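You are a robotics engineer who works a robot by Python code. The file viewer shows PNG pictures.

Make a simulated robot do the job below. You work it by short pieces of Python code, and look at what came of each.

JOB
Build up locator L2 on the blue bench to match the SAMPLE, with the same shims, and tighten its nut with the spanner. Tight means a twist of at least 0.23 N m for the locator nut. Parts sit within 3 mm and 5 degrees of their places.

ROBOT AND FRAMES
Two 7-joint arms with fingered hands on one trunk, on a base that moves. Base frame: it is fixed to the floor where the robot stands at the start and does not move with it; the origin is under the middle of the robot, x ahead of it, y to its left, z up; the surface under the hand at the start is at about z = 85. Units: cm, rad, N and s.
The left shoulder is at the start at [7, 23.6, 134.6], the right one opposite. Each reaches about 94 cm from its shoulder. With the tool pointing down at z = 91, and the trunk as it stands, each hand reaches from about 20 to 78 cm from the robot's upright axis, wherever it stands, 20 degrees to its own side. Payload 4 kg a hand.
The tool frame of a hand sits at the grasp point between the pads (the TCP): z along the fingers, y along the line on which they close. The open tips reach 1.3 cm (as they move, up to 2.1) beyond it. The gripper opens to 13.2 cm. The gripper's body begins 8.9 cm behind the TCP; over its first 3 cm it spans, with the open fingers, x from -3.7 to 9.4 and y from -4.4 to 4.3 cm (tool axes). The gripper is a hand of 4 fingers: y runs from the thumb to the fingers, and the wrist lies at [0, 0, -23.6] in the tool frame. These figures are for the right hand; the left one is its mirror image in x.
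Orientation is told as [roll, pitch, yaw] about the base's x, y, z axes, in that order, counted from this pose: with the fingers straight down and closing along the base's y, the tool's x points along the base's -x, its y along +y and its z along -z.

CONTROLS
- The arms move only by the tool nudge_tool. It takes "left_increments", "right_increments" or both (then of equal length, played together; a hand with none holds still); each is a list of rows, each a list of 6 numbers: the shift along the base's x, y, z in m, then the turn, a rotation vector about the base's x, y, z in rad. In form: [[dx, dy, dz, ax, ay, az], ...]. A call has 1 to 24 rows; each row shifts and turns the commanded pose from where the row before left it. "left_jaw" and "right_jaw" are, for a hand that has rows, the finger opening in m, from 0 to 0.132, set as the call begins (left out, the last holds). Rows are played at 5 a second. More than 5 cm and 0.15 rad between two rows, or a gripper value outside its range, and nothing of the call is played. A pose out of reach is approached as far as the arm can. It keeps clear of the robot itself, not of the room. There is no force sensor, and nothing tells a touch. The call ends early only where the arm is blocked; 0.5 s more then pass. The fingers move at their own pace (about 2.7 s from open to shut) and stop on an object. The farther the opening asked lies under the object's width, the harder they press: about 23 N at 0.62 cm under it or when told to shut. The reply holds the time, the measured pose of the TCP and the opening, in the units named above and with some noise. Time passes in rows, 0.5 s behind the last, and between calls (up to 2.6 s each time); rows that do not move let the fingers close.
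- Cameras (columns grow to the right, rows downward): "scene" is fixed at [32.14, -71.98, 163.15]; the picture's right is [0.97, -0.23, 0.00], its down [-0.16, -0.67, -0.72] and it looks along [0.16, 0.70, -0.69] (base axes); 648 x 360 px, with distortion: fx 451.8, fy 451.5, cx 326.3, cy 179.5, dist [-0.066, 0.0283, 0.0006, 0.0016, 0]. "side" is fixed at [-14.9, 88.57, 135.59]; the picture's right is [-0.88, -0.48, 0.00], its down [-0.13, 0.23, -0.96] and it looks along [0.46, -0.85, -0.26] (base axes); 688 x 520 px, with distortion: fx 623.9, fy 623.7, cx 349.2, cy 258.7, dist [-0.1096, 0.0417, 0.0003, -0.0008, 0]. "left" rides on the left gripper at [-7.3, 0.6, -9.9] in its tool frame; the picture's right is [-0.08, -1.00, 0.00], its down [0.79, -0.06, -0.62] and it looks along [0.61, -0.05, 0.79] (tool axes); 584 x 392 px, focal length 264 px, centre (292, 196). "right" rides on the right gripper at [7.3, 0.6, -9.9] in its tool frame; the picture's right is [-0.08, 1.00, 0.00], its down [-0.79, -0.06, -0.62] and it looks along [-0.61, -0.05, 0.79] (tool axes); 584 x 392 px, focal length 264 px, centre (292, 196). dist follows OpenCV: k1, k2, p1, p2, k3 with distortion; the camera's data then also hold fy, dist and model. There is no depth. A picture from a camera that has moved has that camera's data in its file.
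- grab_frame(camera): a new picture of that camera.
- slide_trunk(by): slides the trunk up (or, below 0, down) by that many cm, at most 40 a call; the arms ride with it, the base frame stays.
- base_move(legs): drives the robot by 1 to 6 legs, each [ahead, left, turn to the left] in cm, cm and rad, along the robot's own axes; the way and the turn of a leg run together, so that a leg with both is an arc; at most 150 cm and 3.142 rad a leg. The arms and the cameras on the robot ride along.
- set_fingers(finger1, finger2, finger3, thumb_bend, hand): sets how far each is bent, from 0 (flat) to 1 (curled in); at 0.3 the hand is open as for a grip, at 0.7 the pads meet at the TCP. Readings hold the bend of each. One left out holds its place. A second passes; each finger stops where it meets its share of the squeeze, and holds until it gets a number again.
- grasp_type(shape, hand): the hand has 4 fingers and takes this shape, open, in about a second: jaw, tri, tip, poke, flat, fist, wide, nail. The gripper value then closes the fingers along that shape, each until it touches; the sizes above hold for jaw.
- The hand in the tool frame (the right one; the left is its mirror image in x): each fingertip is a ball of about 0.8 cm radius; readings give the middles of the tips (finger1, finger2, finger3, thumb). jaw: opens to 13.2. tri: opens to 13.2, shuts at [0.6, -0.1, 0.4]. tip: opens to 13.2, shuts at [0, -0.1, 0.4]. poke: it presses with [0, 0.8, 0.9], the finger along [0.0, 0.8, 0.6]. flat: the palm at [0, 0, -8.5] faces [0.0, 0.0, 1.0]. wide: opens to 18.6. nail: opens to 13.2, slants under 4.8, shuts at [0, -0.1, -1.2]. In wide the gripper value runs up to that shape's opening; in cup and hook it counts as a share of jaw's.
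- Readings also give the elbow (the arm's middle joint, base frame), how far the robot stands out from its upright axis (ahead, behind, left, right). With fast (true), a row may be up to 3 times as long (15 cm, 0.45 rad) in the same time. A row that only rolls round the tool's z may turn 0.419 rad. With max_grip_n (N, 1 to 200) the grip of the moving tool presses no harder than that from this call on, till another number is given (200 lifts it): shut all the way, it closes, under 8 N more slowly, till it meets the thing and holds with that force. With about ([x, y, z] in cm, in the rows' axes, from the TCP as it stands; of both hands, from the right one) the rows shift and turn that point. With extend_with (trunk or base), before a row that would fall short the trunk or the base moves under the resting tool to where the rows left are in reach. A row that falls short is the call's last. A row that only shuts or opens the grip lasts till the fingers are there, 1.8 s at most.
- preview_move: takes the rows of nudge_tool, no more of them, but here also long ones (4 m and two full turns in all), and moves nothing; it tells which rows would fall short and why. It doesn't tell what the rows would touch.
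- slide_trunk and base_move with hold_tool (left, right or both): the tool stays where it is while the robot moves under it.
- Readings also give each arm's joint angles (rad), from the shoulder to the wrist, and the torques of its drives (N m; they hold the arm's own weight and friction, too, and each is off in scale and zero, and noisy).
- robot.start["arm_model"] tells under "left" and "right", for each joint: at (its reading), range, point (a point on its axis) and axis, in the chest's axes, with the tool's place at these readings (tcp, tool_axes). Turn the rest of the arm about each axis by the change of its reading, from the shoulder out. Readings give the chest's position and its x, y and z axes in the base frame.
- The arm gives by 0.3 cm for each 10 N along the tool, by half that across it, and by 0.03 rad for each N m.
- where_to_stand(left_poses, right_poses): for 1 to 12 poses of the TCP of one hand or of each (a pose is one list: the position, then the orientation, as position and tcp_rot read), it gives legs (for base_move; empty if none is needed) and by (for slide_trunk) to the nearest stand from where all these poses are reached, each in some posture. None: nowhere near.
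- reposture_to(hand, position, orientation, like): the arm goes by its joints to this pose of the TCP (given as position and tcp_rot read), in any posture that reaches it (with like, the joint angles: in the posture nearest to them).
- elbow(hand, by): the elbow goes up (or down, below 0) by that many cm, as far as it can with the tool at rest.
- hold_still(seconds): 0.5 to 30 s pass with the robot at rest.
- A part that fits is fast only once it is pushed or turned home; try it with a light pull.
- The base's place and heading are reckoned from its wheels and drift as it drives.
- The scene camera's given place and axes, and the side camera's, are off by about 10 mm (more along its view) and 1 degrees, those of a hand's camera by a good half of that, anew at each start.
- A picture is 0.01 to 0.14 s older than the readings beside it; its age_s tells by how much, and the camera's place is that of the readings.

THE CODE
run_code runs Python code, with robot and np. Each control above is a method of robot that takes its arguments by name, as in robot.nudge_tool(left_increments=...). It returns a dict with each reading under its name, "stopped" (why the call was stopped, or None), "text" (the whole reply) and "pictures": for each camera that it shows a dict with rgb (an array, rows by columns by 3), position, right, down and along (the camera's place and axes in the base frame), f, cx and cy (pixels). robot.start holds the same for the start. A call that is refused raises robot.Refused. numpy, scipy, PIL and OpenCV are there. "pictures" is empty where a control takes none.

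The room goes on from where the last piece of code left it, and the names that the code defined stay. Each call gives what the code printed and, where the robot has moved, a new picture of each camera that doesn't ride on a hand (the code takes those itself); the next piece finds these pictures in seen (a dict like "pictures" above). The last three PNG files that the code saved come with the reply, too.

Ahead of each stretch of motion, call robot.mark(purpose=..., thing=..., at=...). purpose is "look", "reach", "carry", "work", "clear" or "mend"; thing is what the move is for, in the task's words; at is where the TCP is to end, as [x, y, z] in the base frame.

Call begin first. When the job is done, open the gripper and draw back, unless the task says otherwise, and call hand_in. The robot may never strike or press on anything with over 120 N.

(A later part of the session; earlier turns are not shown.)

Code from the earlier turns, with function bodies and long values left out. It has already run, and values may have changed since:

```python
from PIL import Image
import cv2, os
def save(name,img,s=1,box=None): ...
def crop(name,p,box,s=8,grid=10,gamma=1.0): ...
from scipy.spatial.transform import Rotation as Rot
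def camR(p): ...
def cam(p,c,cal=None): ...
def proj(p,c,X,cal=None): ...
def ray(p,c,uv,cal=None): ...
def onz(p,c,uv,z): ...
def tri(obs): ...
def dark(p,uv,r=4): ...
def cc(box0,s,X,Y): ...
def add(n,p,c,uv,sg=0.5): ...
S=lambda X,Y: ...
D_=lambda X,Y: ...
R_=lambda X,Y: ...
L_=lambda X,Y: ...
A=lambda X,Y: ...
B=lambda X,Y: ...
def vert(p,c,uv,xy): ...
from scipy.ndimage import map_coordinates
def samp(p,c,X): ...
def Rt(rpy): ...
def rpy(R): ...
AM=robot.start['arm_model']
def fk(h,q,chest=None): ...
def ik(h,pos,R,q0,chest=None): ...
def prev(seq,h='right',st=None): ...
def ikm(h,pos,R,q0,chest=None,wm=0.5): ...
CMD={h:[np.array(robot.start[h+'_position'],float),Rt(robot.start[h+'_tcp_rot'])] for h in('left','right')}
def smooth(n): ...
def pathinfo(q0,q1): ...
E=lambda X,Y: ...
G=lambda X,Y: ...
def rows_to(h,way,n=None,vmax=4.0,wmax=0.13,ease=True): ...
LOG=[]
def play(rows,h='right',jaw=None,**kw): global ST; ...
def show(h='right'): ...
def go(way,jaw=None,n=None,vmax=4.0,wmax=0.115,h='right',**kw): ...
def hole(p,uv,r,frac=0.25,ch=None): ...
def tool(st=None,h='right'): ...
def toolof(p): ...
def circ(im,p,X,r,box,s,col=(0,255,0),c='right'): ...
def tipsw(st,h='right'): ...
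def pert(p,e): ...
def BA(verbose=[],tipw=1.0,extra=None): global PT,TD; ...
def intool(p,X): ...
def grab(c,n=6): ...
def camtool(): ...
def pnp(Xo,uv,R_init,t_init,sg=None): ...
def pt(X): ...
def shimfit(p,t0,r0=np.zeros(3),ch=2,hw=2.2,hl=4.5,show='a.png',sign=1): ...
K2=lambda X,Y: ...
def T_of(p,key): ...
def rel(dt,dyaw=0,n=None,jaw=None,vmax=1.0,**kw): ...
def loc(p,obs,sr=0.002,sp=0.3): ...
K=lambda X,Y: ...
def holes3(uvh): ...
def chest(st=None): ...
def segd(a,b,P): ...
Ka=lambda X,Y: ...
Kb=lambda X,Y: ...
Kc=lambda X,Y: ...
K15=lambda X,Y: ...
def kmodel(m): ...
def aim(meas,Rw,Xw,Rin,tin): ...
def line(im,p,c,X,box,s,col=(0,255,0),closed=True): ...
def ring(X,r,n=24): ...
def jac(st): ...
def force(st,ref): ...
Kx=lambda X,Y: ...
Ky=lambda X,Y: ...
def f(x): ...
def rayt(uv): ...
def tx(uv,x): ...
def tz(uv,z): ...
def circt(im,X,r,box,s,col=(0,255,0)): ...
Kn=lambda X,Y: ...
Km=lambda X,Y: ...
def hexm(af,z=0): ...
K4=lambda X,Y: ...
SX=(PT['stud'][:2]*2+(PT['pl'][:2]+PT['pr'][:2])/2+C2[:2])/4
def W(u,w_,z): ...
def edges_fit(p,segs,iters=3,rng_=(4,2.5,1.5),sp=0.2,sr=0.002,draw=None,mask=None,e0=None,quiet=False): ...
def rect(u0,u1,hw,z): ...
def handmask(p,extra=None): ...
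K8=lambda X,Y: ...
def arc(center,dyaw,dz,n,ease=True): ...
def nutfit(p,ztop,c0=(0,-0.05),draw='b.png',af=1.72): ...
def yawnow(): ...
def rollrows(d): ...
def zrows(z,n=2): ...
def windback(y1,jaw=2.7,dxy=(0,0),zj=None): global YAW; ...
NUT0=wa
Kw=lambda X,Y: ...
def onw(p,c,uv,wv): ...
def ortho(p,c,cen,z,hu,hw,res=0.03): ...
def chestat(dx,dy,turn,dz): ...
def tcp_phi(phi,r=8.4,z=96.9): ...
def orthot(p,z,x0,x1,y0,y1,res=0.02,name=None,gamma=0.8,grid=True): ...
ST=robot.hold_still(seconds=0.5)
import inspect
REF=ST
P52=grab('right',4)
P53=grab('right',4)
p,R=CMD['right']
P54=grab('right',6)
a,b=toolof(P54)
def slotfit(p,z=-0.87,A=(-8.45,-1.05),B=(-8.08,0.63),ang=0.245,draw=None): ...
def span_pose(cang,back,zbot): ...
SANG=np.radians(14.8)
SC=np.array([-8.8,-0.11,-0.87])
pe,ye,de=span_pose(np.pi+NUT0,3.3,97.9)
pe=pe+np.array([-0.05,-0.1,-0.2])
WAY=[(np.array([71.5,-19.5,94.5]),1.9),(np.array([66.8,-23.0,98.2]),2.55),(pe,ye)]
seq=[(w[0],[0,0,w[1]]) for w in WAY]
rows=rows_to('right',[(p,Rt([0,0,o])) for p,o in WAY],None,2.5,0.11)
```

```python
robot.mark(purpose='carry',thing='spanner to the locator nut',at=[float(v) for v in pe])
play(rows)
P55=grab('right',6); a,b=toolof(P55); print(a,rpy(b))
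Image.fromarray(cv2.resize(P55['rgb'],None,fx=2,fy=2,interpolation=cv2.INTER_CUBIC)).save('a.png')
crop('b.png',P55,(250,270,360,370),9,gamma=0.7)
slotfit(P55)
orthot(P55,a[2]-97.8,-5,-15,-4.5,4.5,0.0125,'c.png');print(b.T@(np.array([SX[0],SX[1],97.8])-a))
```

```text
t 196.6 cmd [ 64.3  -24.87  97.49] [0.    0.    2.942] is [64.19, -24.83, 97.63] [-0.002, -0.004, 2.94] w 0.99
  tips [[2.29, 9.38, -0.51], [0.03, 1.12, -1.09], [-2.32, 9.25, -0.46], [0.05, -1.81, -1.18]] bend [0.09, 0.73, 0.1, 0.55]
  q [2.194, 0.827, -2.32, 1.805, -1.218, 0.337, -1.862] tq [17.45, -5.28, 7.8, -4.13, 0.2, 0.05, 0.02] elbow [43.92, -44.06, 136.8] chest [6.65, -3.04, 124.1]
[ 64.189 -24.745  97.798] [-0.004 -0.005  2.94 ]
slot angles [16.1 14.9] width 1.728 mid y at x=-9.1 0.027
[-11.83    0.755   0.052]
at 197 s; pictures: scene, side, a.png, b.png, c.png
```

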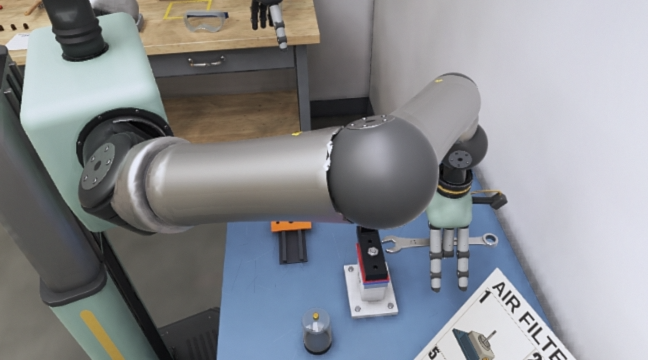

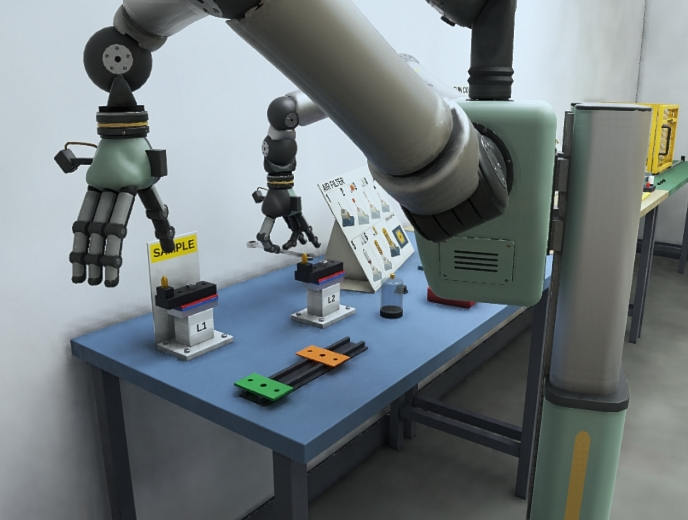

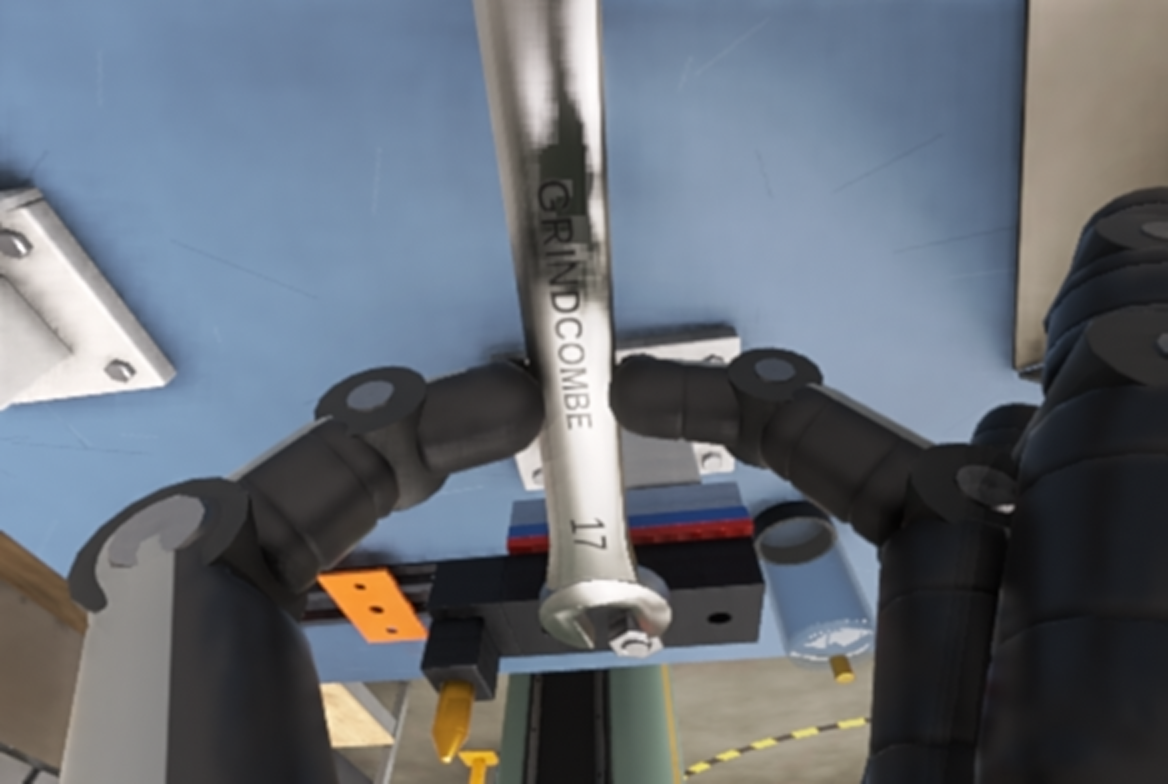

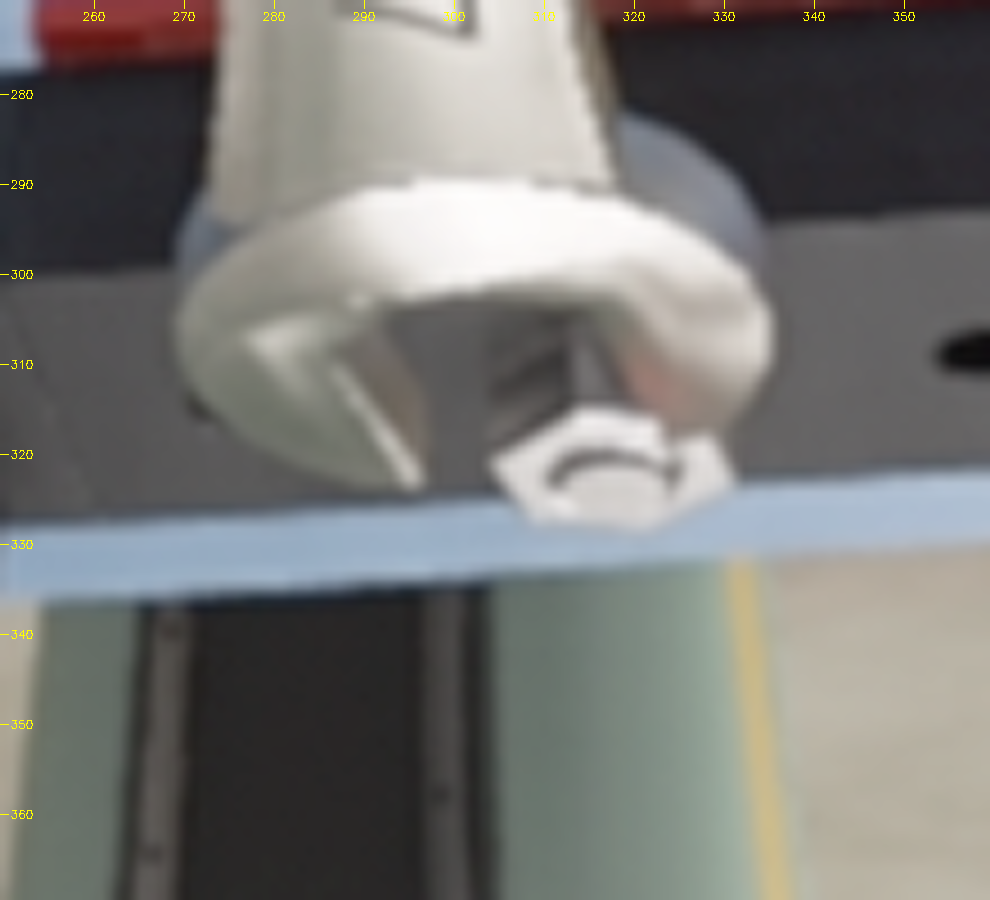

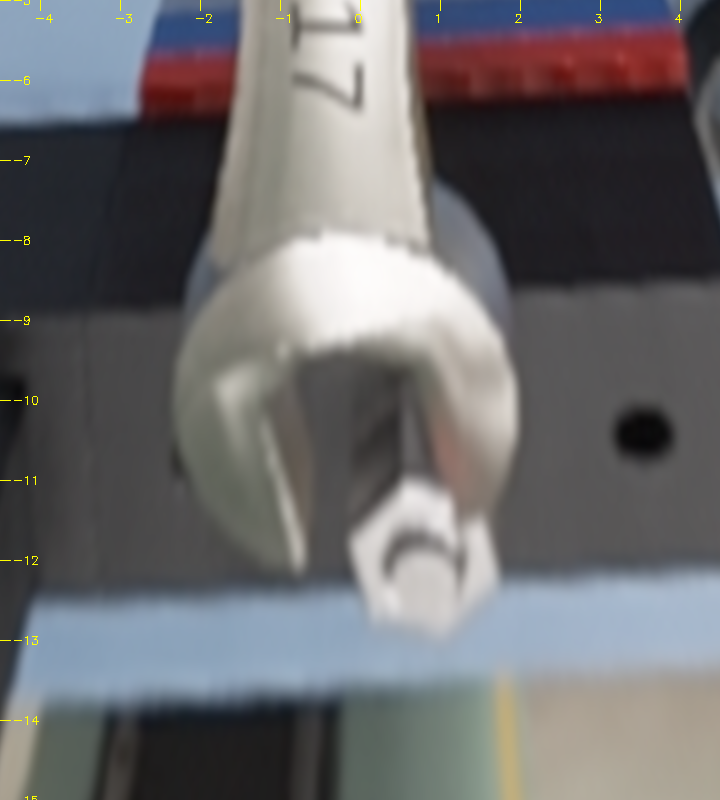

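```python
x,wa=nutfit(P55,97.8,c0=(-11.95,0.83),draw='b.png')
S55=grab('scene',8)
crop('a.png',S55,(350,220,430,275),12,gamma=0.8)
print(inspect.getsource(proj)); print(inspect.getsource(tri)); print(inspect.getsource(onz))
a,b=toolof(P55)
for nm,X in dict(tipL=(-10.35,-0.62,-0.87),tipR=(-9.95,1.12,-0.87),V=(-7.87,-0.25,-0.87),nut=(x[0],x[1],a[2]-97.8)).items():
    Xw=a+b@np.array(X); print(nm,Xw,proj(S55,Xw))
print(proj(S55,np.array([SX[0],SX[1],97.9])))
```

```text
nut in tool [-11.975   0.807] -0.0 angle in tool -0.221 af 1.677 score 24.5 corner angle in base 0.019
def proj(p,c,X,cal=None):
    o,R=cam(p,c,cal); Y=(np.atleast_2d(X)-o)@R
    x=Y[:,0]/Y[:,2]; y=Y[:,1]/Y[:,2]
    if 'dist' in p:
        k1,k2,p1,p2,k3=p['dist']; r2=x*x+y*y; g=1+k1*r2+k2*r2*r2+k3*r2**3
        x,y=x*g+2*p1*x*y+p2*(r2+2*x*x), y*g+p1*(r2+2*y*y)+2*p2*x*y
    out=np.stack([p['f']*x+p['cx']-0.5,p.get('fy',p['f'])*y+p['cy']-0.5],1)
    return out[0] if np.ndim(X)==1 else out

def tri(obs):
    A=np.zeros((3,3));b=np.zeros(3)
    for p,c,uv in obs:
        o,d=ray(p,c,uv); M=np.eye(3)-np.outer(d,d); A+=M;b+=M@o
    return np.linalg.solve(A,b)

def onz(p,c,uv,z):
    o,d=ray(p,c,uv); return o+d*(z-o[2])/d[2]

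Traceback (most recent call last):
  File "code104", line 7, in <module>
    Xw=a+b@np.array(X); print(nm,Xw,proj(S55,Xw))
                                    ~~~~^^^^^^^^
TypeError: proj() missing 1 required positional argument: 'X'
at 197 s; pictures: b.png, a.png
```

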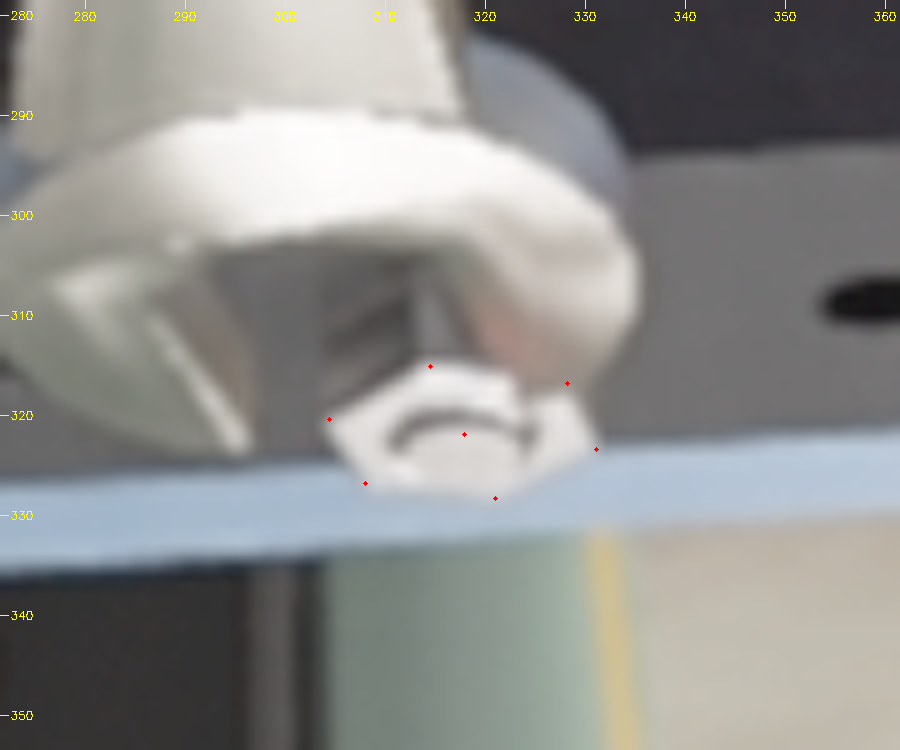

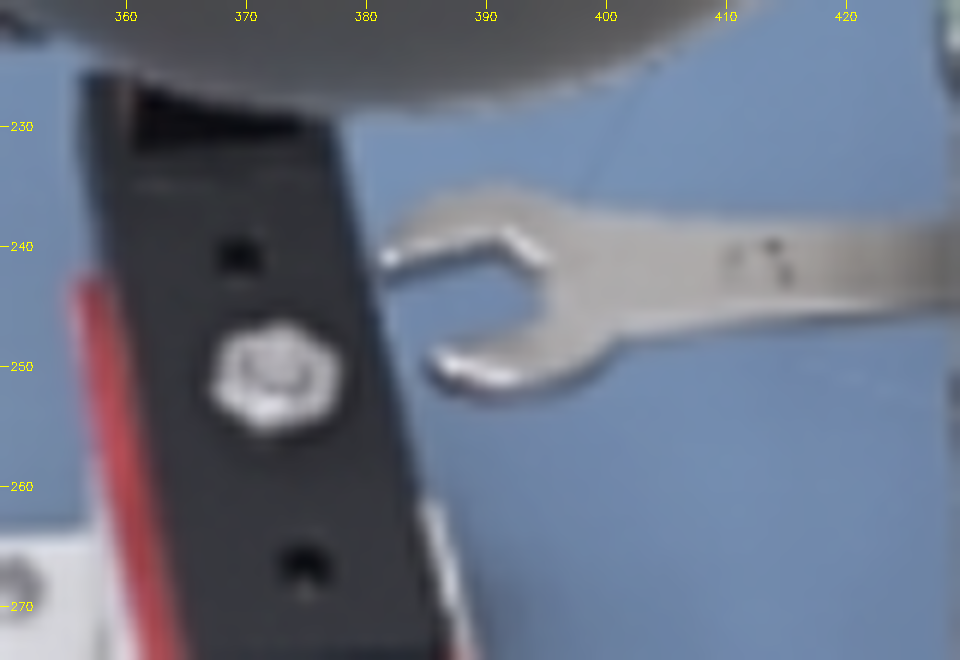

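```python
for nm,X in dict(tipL=(-10.35,-0.62,-0.87),tipR=(-9.95,1.12,-0.87),A=(-8.45,-1.05,-0.87),V=(-7.87,-0.25,-0.87),nut=(x[0],x[1],a[2]-97.8),ring=(9.7,-0.3,-0.87)).items():
    Xw=a+b@np.array(X); print(nm,Xw,proj(S55,'scene',Xw))
print(proj(S55,'scene',np.array([SX[0],SX[1],97.9])))
print(np.mean([r['right_position'] for r in P55['rs']],0) if 'right_position' in P55['rs'][0] else P55['rs'][0].keys())
```

```text
tipL [ 54.177 -22.067  98.72 ] [380.018 241.287]
tipR [ 54.22  -23.852  98.712] [383.371 248.693]
A [ 56.125 -22.026  98.713] [390.011 239.1  ]
V [ 56.532 -22.926  98.707] [393.756 242.368]
nut [ 52.295 -23.135  97.855] [371.749 250.719]
ring [ 73.756 -26.399  98.622] [488.215 238.532]
[372.523 250.31 ]
dict_keys(['stopped', 'text', 'taken', 'pictures'])
at 197 s; pictures: none, as the robot has not moved
```

```python
SD=np.array([-np.cos(SANG),np.sin(SANG),0]); SN=np.array([np.sin(SANG),np.cos(SANG),0])
def toward(N,back,dyaw,dz):
    p,R=CMD['right']; Nw=p+R@np.array([N[0],N[1],0]); R2=Rot.from_rotvec([0,0,dyaw]).as_matrix()@R
    T=np.array([SC[0],SC[1],0])+SD*back
    return Nw-R2@T+[0,0,dz],R2
SC=np.array([-8.8,-0.09,-0.87])
p2,R2=toward((-11.95,0.805),2.35,-0.018,-0.78); print(p2,rpy(R2))
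robot.mark(purpose='carry',thing='spanner onto the locator nut',at=[float(v) for v in toward((-11.95,0.805),0.1,-0.018,-0.78)[0]])
go([(p2,R2)],n=3)
REF2=ST
P56=grab('right',8); a,b=toolof(P56); print(a,rpy(b))
slotfit(P56)
x,wa=nutfit(P56,97.8,c0=(-11.1,0.5),draw='b.png')
orthot(P56,-0.87,-6,-13.5,-3.5,3.5,0.01,'c.png')
S56=grab('scene',8)
crop('a.png',S56,(350,220,430,275),12,gamma=0.8)
```

```text
[ 63.344 -25.185  96.71 ] [0.    0.    2.924]
t 197.6 cmd [ 63.34 -25.18  96.71] [0.    0.    2.924] is [63.24, -25.17, 96.82] [-0.002, -0.005, 2.928] w 0.99
  tips [[2.29, 9.38, -0.51], [0.03, 1.12, -1.09], [-2.32, 9.25, -0.46], [0.05, -1.81, -1.18]] bend [0.09, 0.73, 0.1, 0.55]
  q [2.187, 0.853, -2.321, 1.843, -1.213, 0.309, -1.836] tq [17.12, -4.66, 7.83, -3.52, 0.11, -0.08, 0.07] elbow [43.32, -44.83, 136.34] chest [6.65, -3.04, 124.1]
[ 63.205 -25.23   96.836] [-0.005 -0.007  2.927]
slot angles [15.8  7.1] width 1.736 mid y at x=-9.1 0.028
nut in tool [-10.891   0.438] -0.96 angle in tool -0.264 af 1.679 score 28.3 corner angle in base 0.049
at 198 s; pictures: scene, side, b.png, c.png, a.png
```

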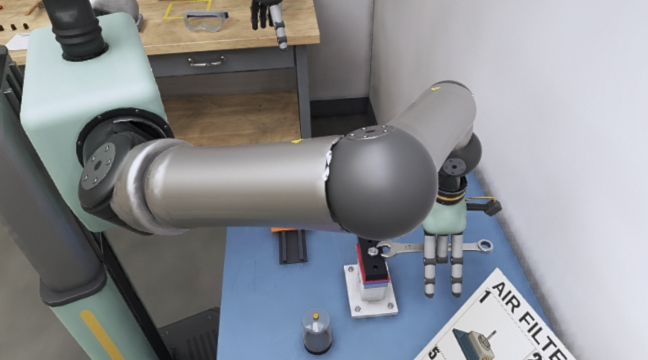

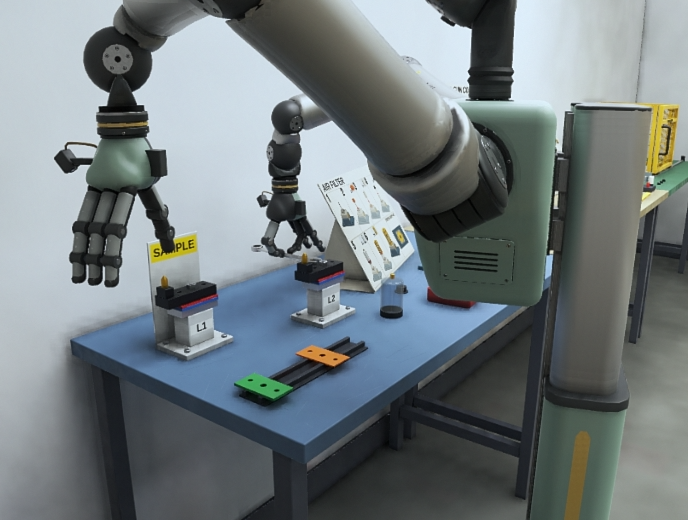

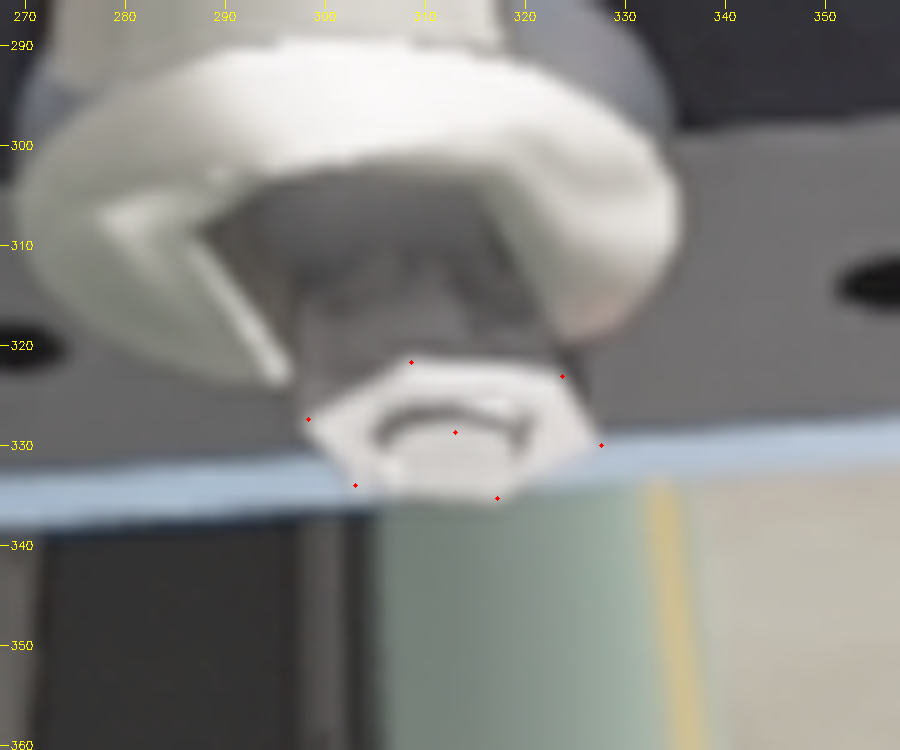

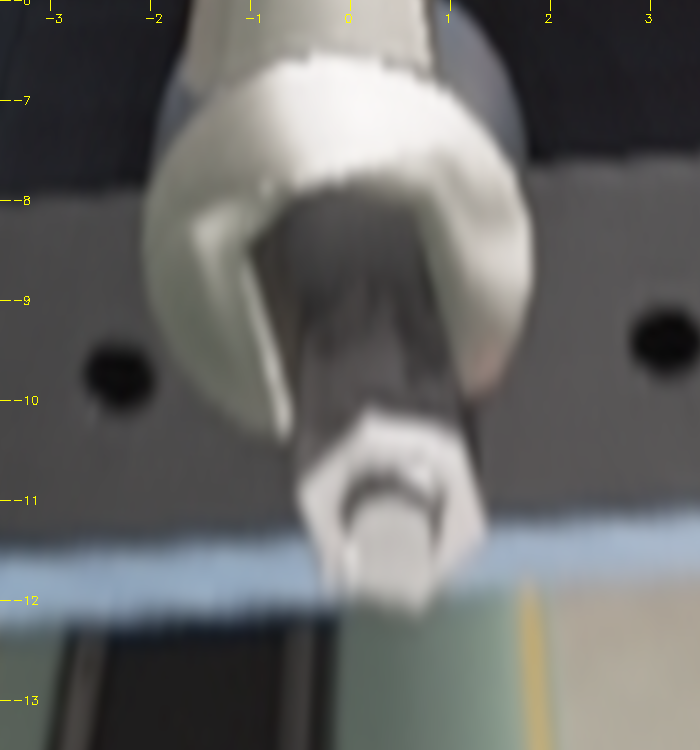

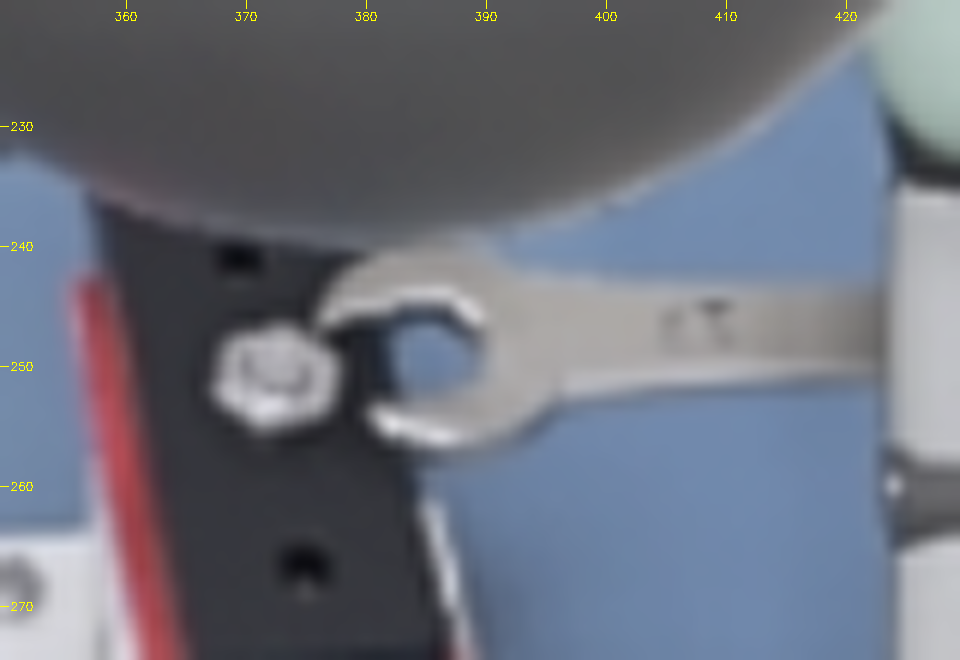

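```python
R=CMD['right'][1]
def trow(v,dz=0): return list((R@np.array(v)+[0,0,dz])/100)+[0,0,0]
rows=[trow(SD*0.15-SN*0.07),trow(SD*0.25),trow(SD*0.3),trow(SD*0.3)]
play(rows)
F=force(ST,REF2); print('force',F,'in tool',R.T@F)
P57=grab('right',6); a,b=toolof(P57); print(a,rpy(b))
orthot(P57,-0.87,-6,-13.5,-3.5,3.5,0.01,'c.png')
S57=grab('scene',6)
crop('a.png',S57,(350,220,430,275),12,gamma=0.8)
```

```text
t 198.7 cmd [ 62.34 -25.16  96.71] [0.    0.    2.924] is [62.3, -25.08, 96.82] [-0.002, -0.005, 2.928] w 0.98
  tips [[2.29, 9.38, -0.51], [0.03, 1.12, -1.09], [-2.32, 9.25, -0.46], [0.05, -1.81, -1.18]] bend [0.09, 0.73, 0.1, 0.55]
  q [2.196, 0.871, -2.316, 1.881, -1.22, 0.298, -1.815] tq [17.46, -4.62, 7.81, -3.52, 0.0, -0.02, 0.01] elbow [42.97, -45.29, 136.46] chest [6.65, -3.03, 124.1]
force [ 0.379  0.231 -0.746] in tool [ 0.32  -0.307  0.746]
[ 62.345 -25.207  96.892] [-0.003 -0.008  2.925]
at 199 s; pictures: scene, side, c.png, a.png
```

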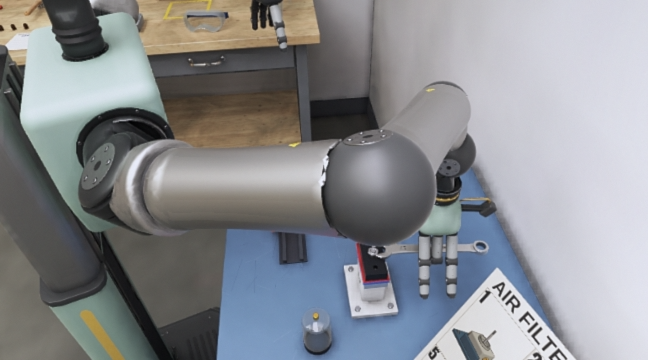

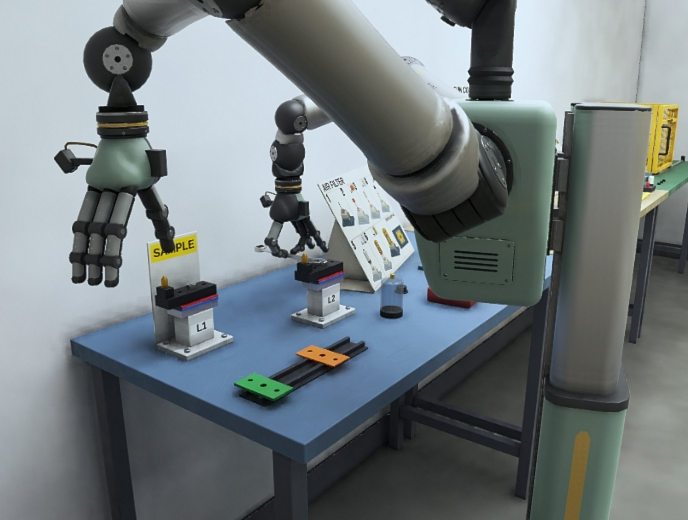

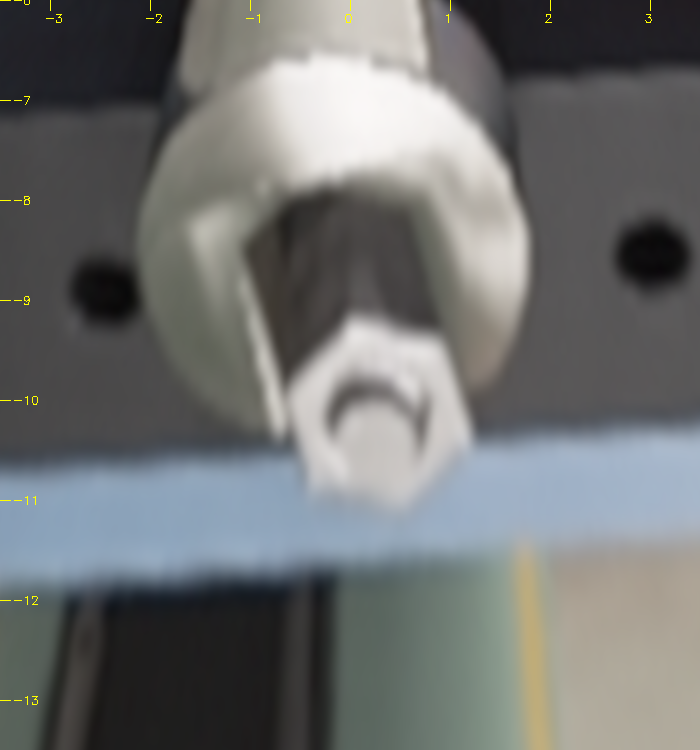

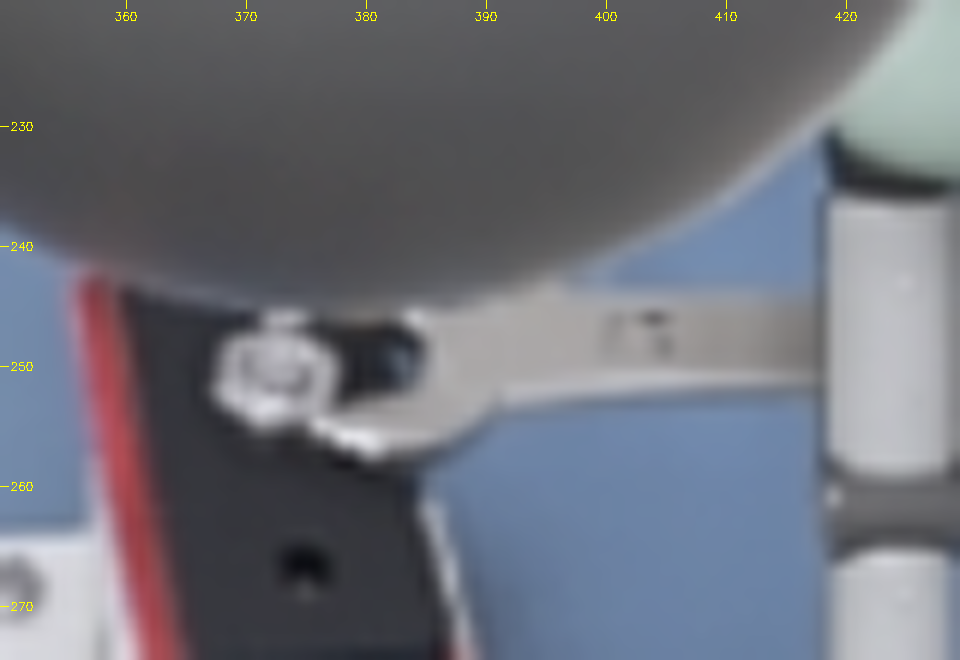

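```python
rows=[trow(SD*0.35),trow(SD*0.35),trow(SD*0.28),trow(SD*0.17)]
play(rows)
F=force(ST,REF2); print('force',F,'in tool',R.T@F)
P58=grab('right',6); a,b=toolof(P58); print(a,rpy(b))
orthot(P58,-0.87,-5,-12.5,-3.5,3.5,0.01,'c.png')
S58=grab('scene',6)
crop('a.png',S58,(350,220,430,275),12,gamma=0.8)
```

```text
t 199.7 cmd [ 61.19 -25.2   96.71] [0.    0.    2.924] is [61.09, -25.13, 97.0] [-0.002, -0.005, 2.928] w 0.98
  tips [[2.29, 9.38, -0.51], [0.03, 1.12, -1.09], [-2.32, 9.25, -0.46], [0.05, -1.81, -1.18]] bend [0.09, 0.73, 0.1, 0.55]
  q [2.206, 0.894, -2.313, 1.927, -1.229, 0.284, -1.792] tq [17.24, -4.53, 7.61, -3.26, -0.09, 0.06, -0.01] elbow [42.61, -45.8, 136.21] chest [6.65, -3.04, 124.1]
force [ 0.823  0.351 -0.436] in tool [ 0.728 -0.52   0.436]
[ 61.256 -25.151  96.936] [-0.004 -0.006  2.927]
at 200 s; pictures: scene, side, c.png, a.png
```

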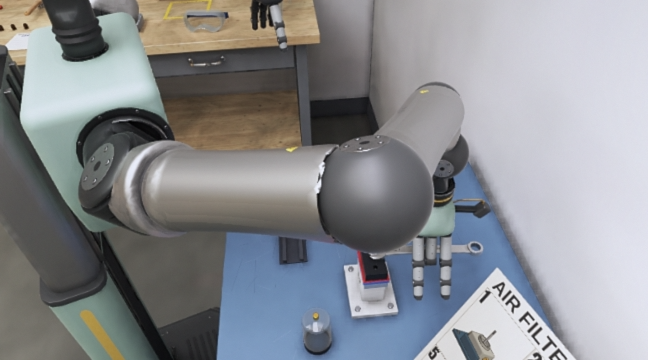

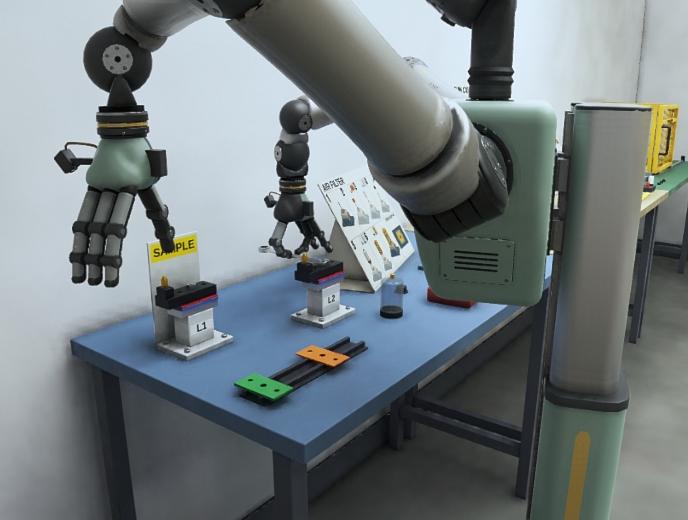

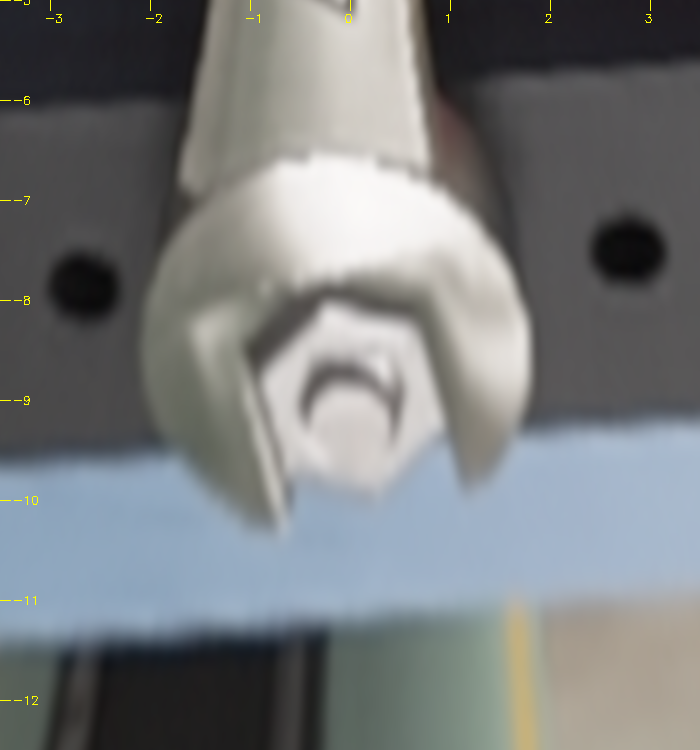

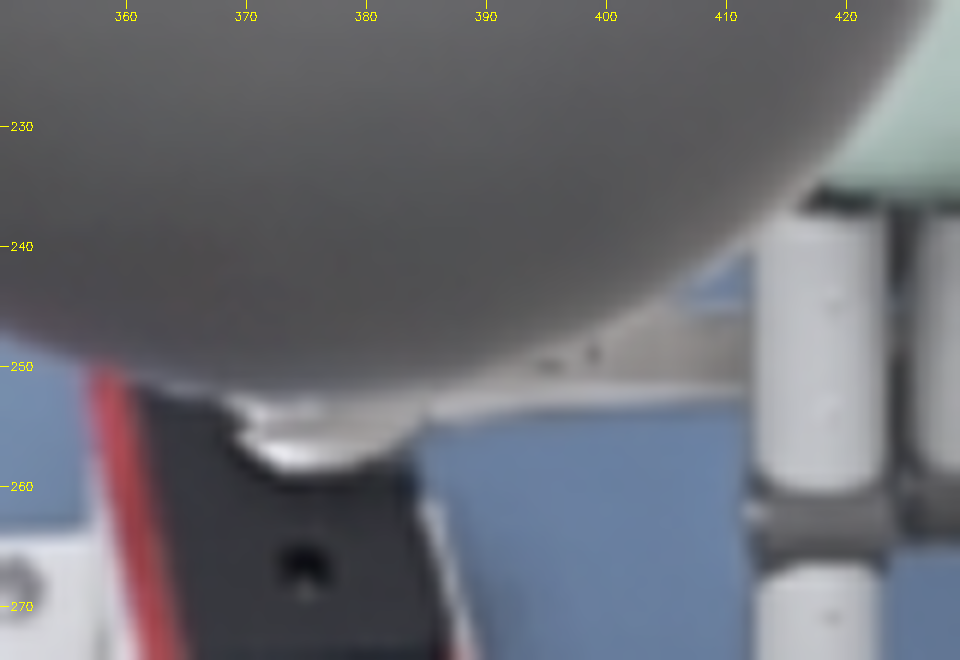

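```python
from scipy.optimize import least_squares
def links(st):
    q=np.array(st['right_joint angles']); cp,ca=chest(st); m=AM['right']; T=np.eye(4); P=[];A=[]
    for i in range(7):
        a=np.array(m['axis'][i],float); a/=np.linalg.norm(a); p=np.array(m['point'][i])
        P.append(cp+ca@(T[:3,:3]@p+T[:3,3])); A.append(ca@T[:3,:3]@a)
        Rr=Rot.from_rotvec(a*(q[i]-m['at'][i])).as_matrix(); Ti=np.eye(4); Ti[:3,:3]=Rr; Ti[:3,3]=p-Rr@p; T=T@Ti
    return np.array(P)/100,np.array(A),(cp+ca@(T[:3,:3]@np.array(m['tcp'])+T[:3,3]))/100, ca@T[:3,:3]@np.array(m['tool_axes']).T
print(links(ST)[0]*100,links(ST)[1])
def greg(st):
    P,A,tcp,Rr=links(st); g=np.array([0,0,9.81]); cols=[]
    def col(X,n): return np.array([A[j]@np.cross(X-P[j],g) if j<n else 0 for j in range(7)])
    cols=[col(P[3],3),col(P[5],5),col(tcp-Rr[:,2]*0.15,7),col(tcp+Rr[:,0]*0.1,7)-col(tcp,7),col(tcp+Rr[:,1]*0.1,7)-col(tcp,7),col(tcp,7)]
    return np.array(cols).T
free={0:0,1:0,3:1,4:1,7:0,8:0,9:0,11:1,14:0,15:0,16:0,17:0,19:2,23:0,24:0,25:0,26:0,29:0,30:0,35:0,36:0,37:0,40:0,43:0,55:0,62:0,63:0,64:0,68:0,69:0,70:0,71:0,73:3,74:3,75:3,76:3,77:3}
GR={i:greg(LOG[i]) for i in free}; SIG=np.array([.4,.4,.25,.25,.07,.07,.03])
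def gmod(z,G,k): return z[8:15]*(G@np.r_[z[:5],[0,z[5],z[6],z[7]][k]])+z[15:22]
def res(z): return np.concatenate([(gmod(z,GR[i],k)-LOG[i]['right_joint torques'])/SIG for i,k in free.items()]+[(z[8:15]-1)/0.06,z[15:22]/np.array([2,2,1,1,.3,.3,.1]),z[3:5]/0.3])
GZ=least_squares(res,np.r_[2,1,1,0,0,.1,.3,.14,np.ones(7),np.zeros(7)],loss='soft_l1').x; print(GZ.round(2))
RES=np.array([gmod(GZ,GR[i],k)-LOG[i]['right_joint torques'] for i,k in free.items()]); print(RES.std(0).round(2)); print(RES[-5:].round(2))
def wrench(st,n=None):
    P,A,tcp,Rr=links(st); dt=(np.array(st['right_joint torques'])-gmod(GZ,greg(st),3))/GZ[8:15]
    J=np.c_[np.cross(A,tcp-P),A]; sg=RES.std(0)
    M=np.vstack([J/sg[:,None],np.diag([0,0,0,1/0.06,1/0.06,1/0.06])[3:]]); w=np.linalg.lstsq(M,np.r_[-dt/sg,0,0,0],rcond=None)[0]
    r=tcp-np.r_[SX/100,tcp[2]]; tw=np.cross(r,w[:3])[2]+w[5]
    C=np.linalg.inv(M.T@M); h=np.array([-r[1],r[0],0,0,0,1])
    return (Rr.T@w[:3]).round(2),(Rr.T@w[3:]).round(3),round(tw,3),round(np.sqrt(h@C@h),3)
for i in (75,76,77,78): print(i,wrench(LOG[i]))
```

```text
[[ 16.265 -17.583 124.136]
 [ 17.699 -24.772 124.142]
 [ 24.439 -31.711 128.015]
 [ 42.545 -45.95  136.422]
 [ 58.817 -24.408 128.317]
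 [ 60.794 -25.322 120.78 ]
 [ 60.794 -25.303 115.28 ]] [[ 0.195 -0.981  0.   ]
 [ 0.582  0.115 -0.805]
 [ 0.647 -0.666  0.372]
 [-0.096  0.413  0.906]
 [ 0.87  -0.407  0.278]
 [ 0.424  0.906  0.002]
 [-0.002  0.003 -1.   ]]
[ 2.93  6.48 -3.97  0.02  0.01  0.25  0.79  0.12  1.02  0.98  0.99  1.01  1.    1.    1.   -0.23  0.57 -0.24 -0.97  0.12 -0.02  0.05]
[0.34 0.38 0.17 0.24 0.06 0.06 0.03]
[[ 0.02  0.08 -0.23 -0.01  0.04 -0.01 -0.03]
 [-0.63  0.06 -0.01 -0.19  0.1  -0.1   0.03]
 [ 0.55  0.54 -0.02  0.24 -0.09 -0.09  0.03]
 [ 0.5  -0.16 -0.02 -0.16 -0.    0.04 -0.02]
 [-0.22 -0.3   0.03 -0.07  0.11 -0.02  0.04]]
75 (array([ 0.11,  0.41, -0.54]), array([0.005, 0.021, 0.022]), np.float64(-0.07), np.float64(0.039))
76 (array([-0.04,  0.08, -0.56]), array([ 0.007, -0.012, -0.012]), np.float64(0.003), np.float64(0.038))
77 (array([ 0.19, -0.39,  0.49]), array([-0.008,  0.   ,  0.033]), np.float64(0.006), np.float64(0.037))
78 (array([ 0.56, -0.71,  0.65]), array([-0.019,  0.003,  0.047]), np.float64(0.016), np.float64(0.035))
at 200 s; pictures: none, as the robot has not moved
```

```python
p,R=CMD['right']; CEN=(p+R@np.array([-8.9,0.04,0]))[:2]; print(CEN)
YAW_ON=rpy(R)[2]
robot.mark(purpose='work',thing='locator nut',at=[60.2,-27.6,96.8])
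play(arc(CEN,-0.07,0,3))
print(wrench(ST))
P59=grab('right',6); a,b=toolof(P59); print(a,rpy(b))
orthot(P59,-0.87,-5,-12.5,-3.5,3.5,0.01,'c.png')
crop('a.png',P59,(200,110,400,290),5)
```

```text
[ 52.494 -23.319]
t 200.8 cmd [ 61.04 -25.81  96.71] [0.    0.    2.854] is [61.08, -25.62, 96.97] [-0.002, -0.003, 2.856] w 0.86
  tips [[2.33, 9.53, -0.62], [0.03, 1.12, -1.09], [-2.37, 9.1, -0.31], [0.05, -1.81, -1.18]] bend [0.09, 0.73, 0.11, 0.55]
  q [2.21, 0.915, -2.311, 1.934, -1.239, 0.274, -1.735] tq [16.54, -5.55, 7.22, -3.79, -0.43, -0.19, 0.05] elbow [42.63, -46.73, 136.03] chest [6.65, -3.01, 124.1]
(array([-0.44, -1.8 ,  0.19]), array([0.011, 0.007, 0.002]), np.float64(0.152), np.float64(0.035))
[ 61.084 -25.808  96.956] [-0.005 -0.002  2.857]
at 201 s; pictures: scene, side, c.png, a.png
```

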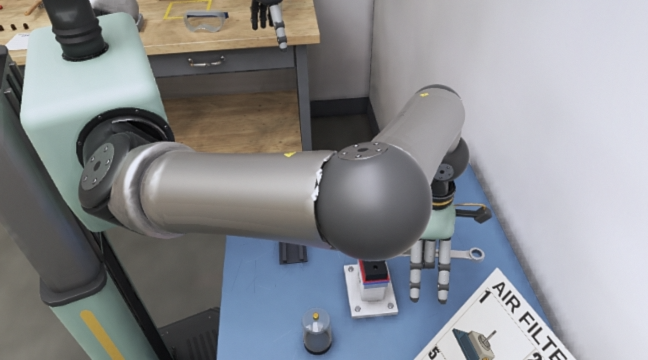

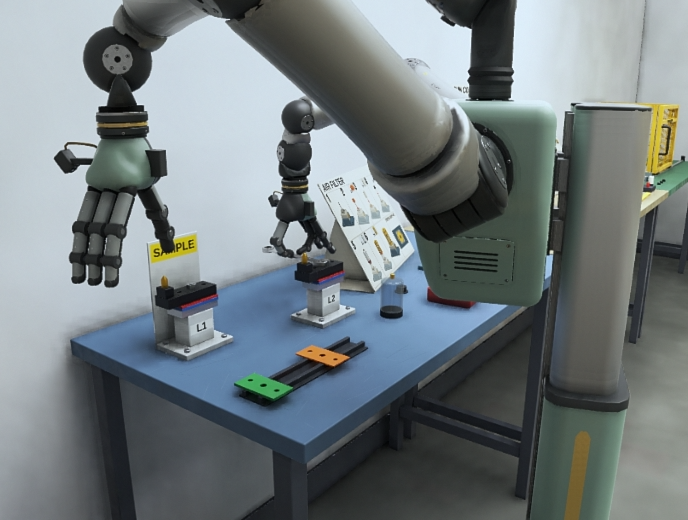

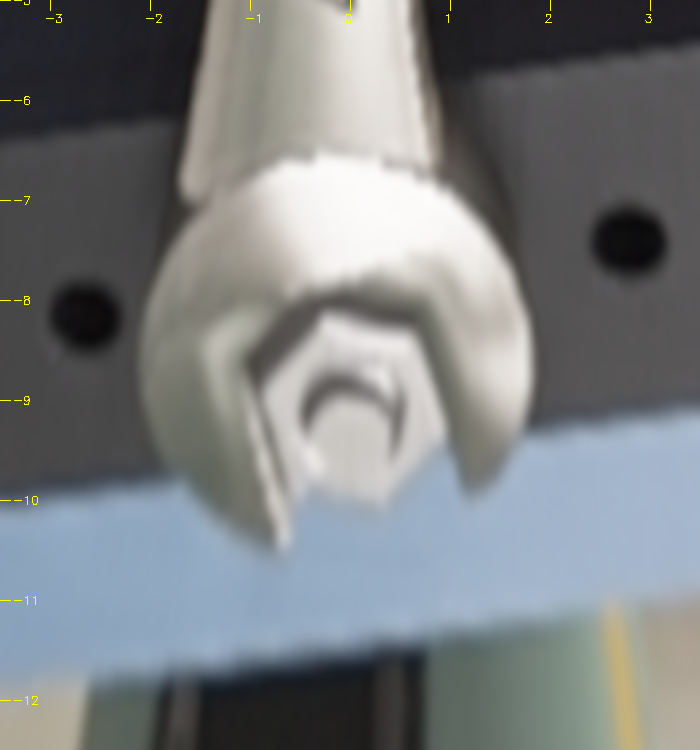

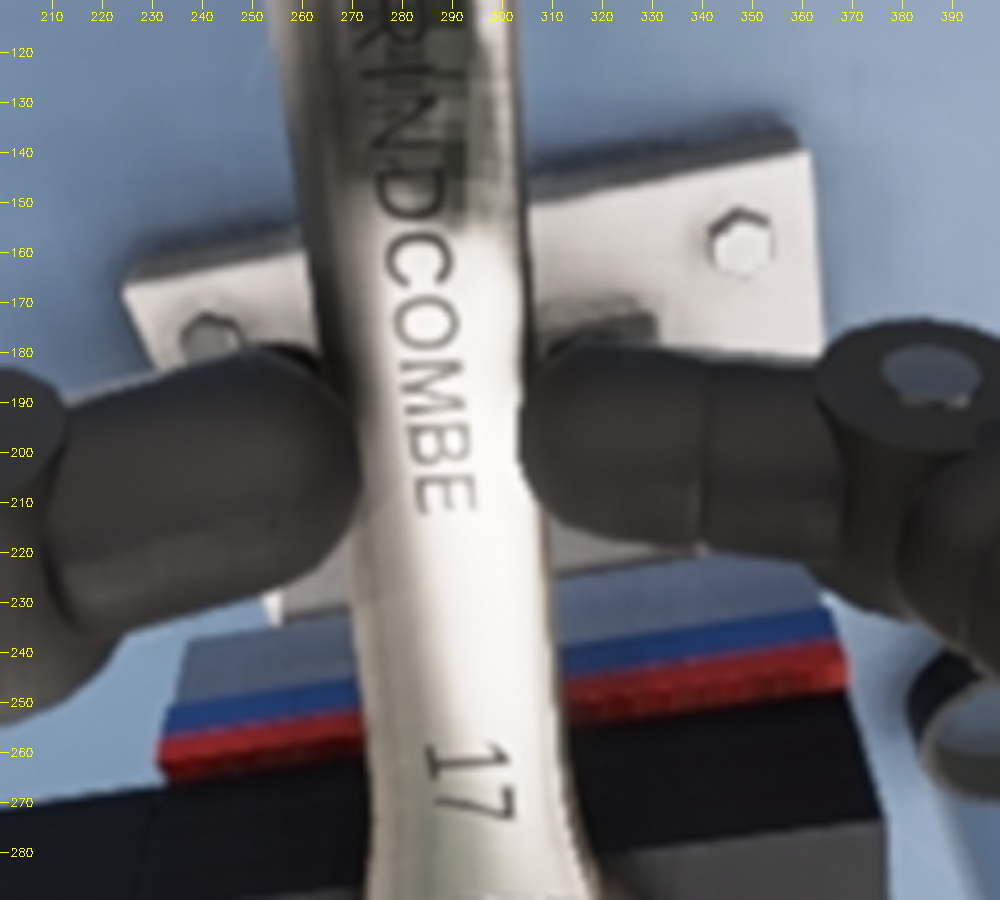

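```python
def side(ps,box,s,name,gamma=0.7):
    ims=[crop('/tmp/x.png',p,box,s,gamma=gamma) for p in ps]; Image.fromarray(np.hstack(ims)).save(name)
side([P56,P58,P59],(240,0,345,340),3,'a.png')
side([P58,P59],(245,150,335,230),7,'b.png',0.6)
side([P58,P59],(260,275,345,335),7,'c.png',1.3)
```

```text
at 201 s; pictures: b.png, x.png, c.png
```

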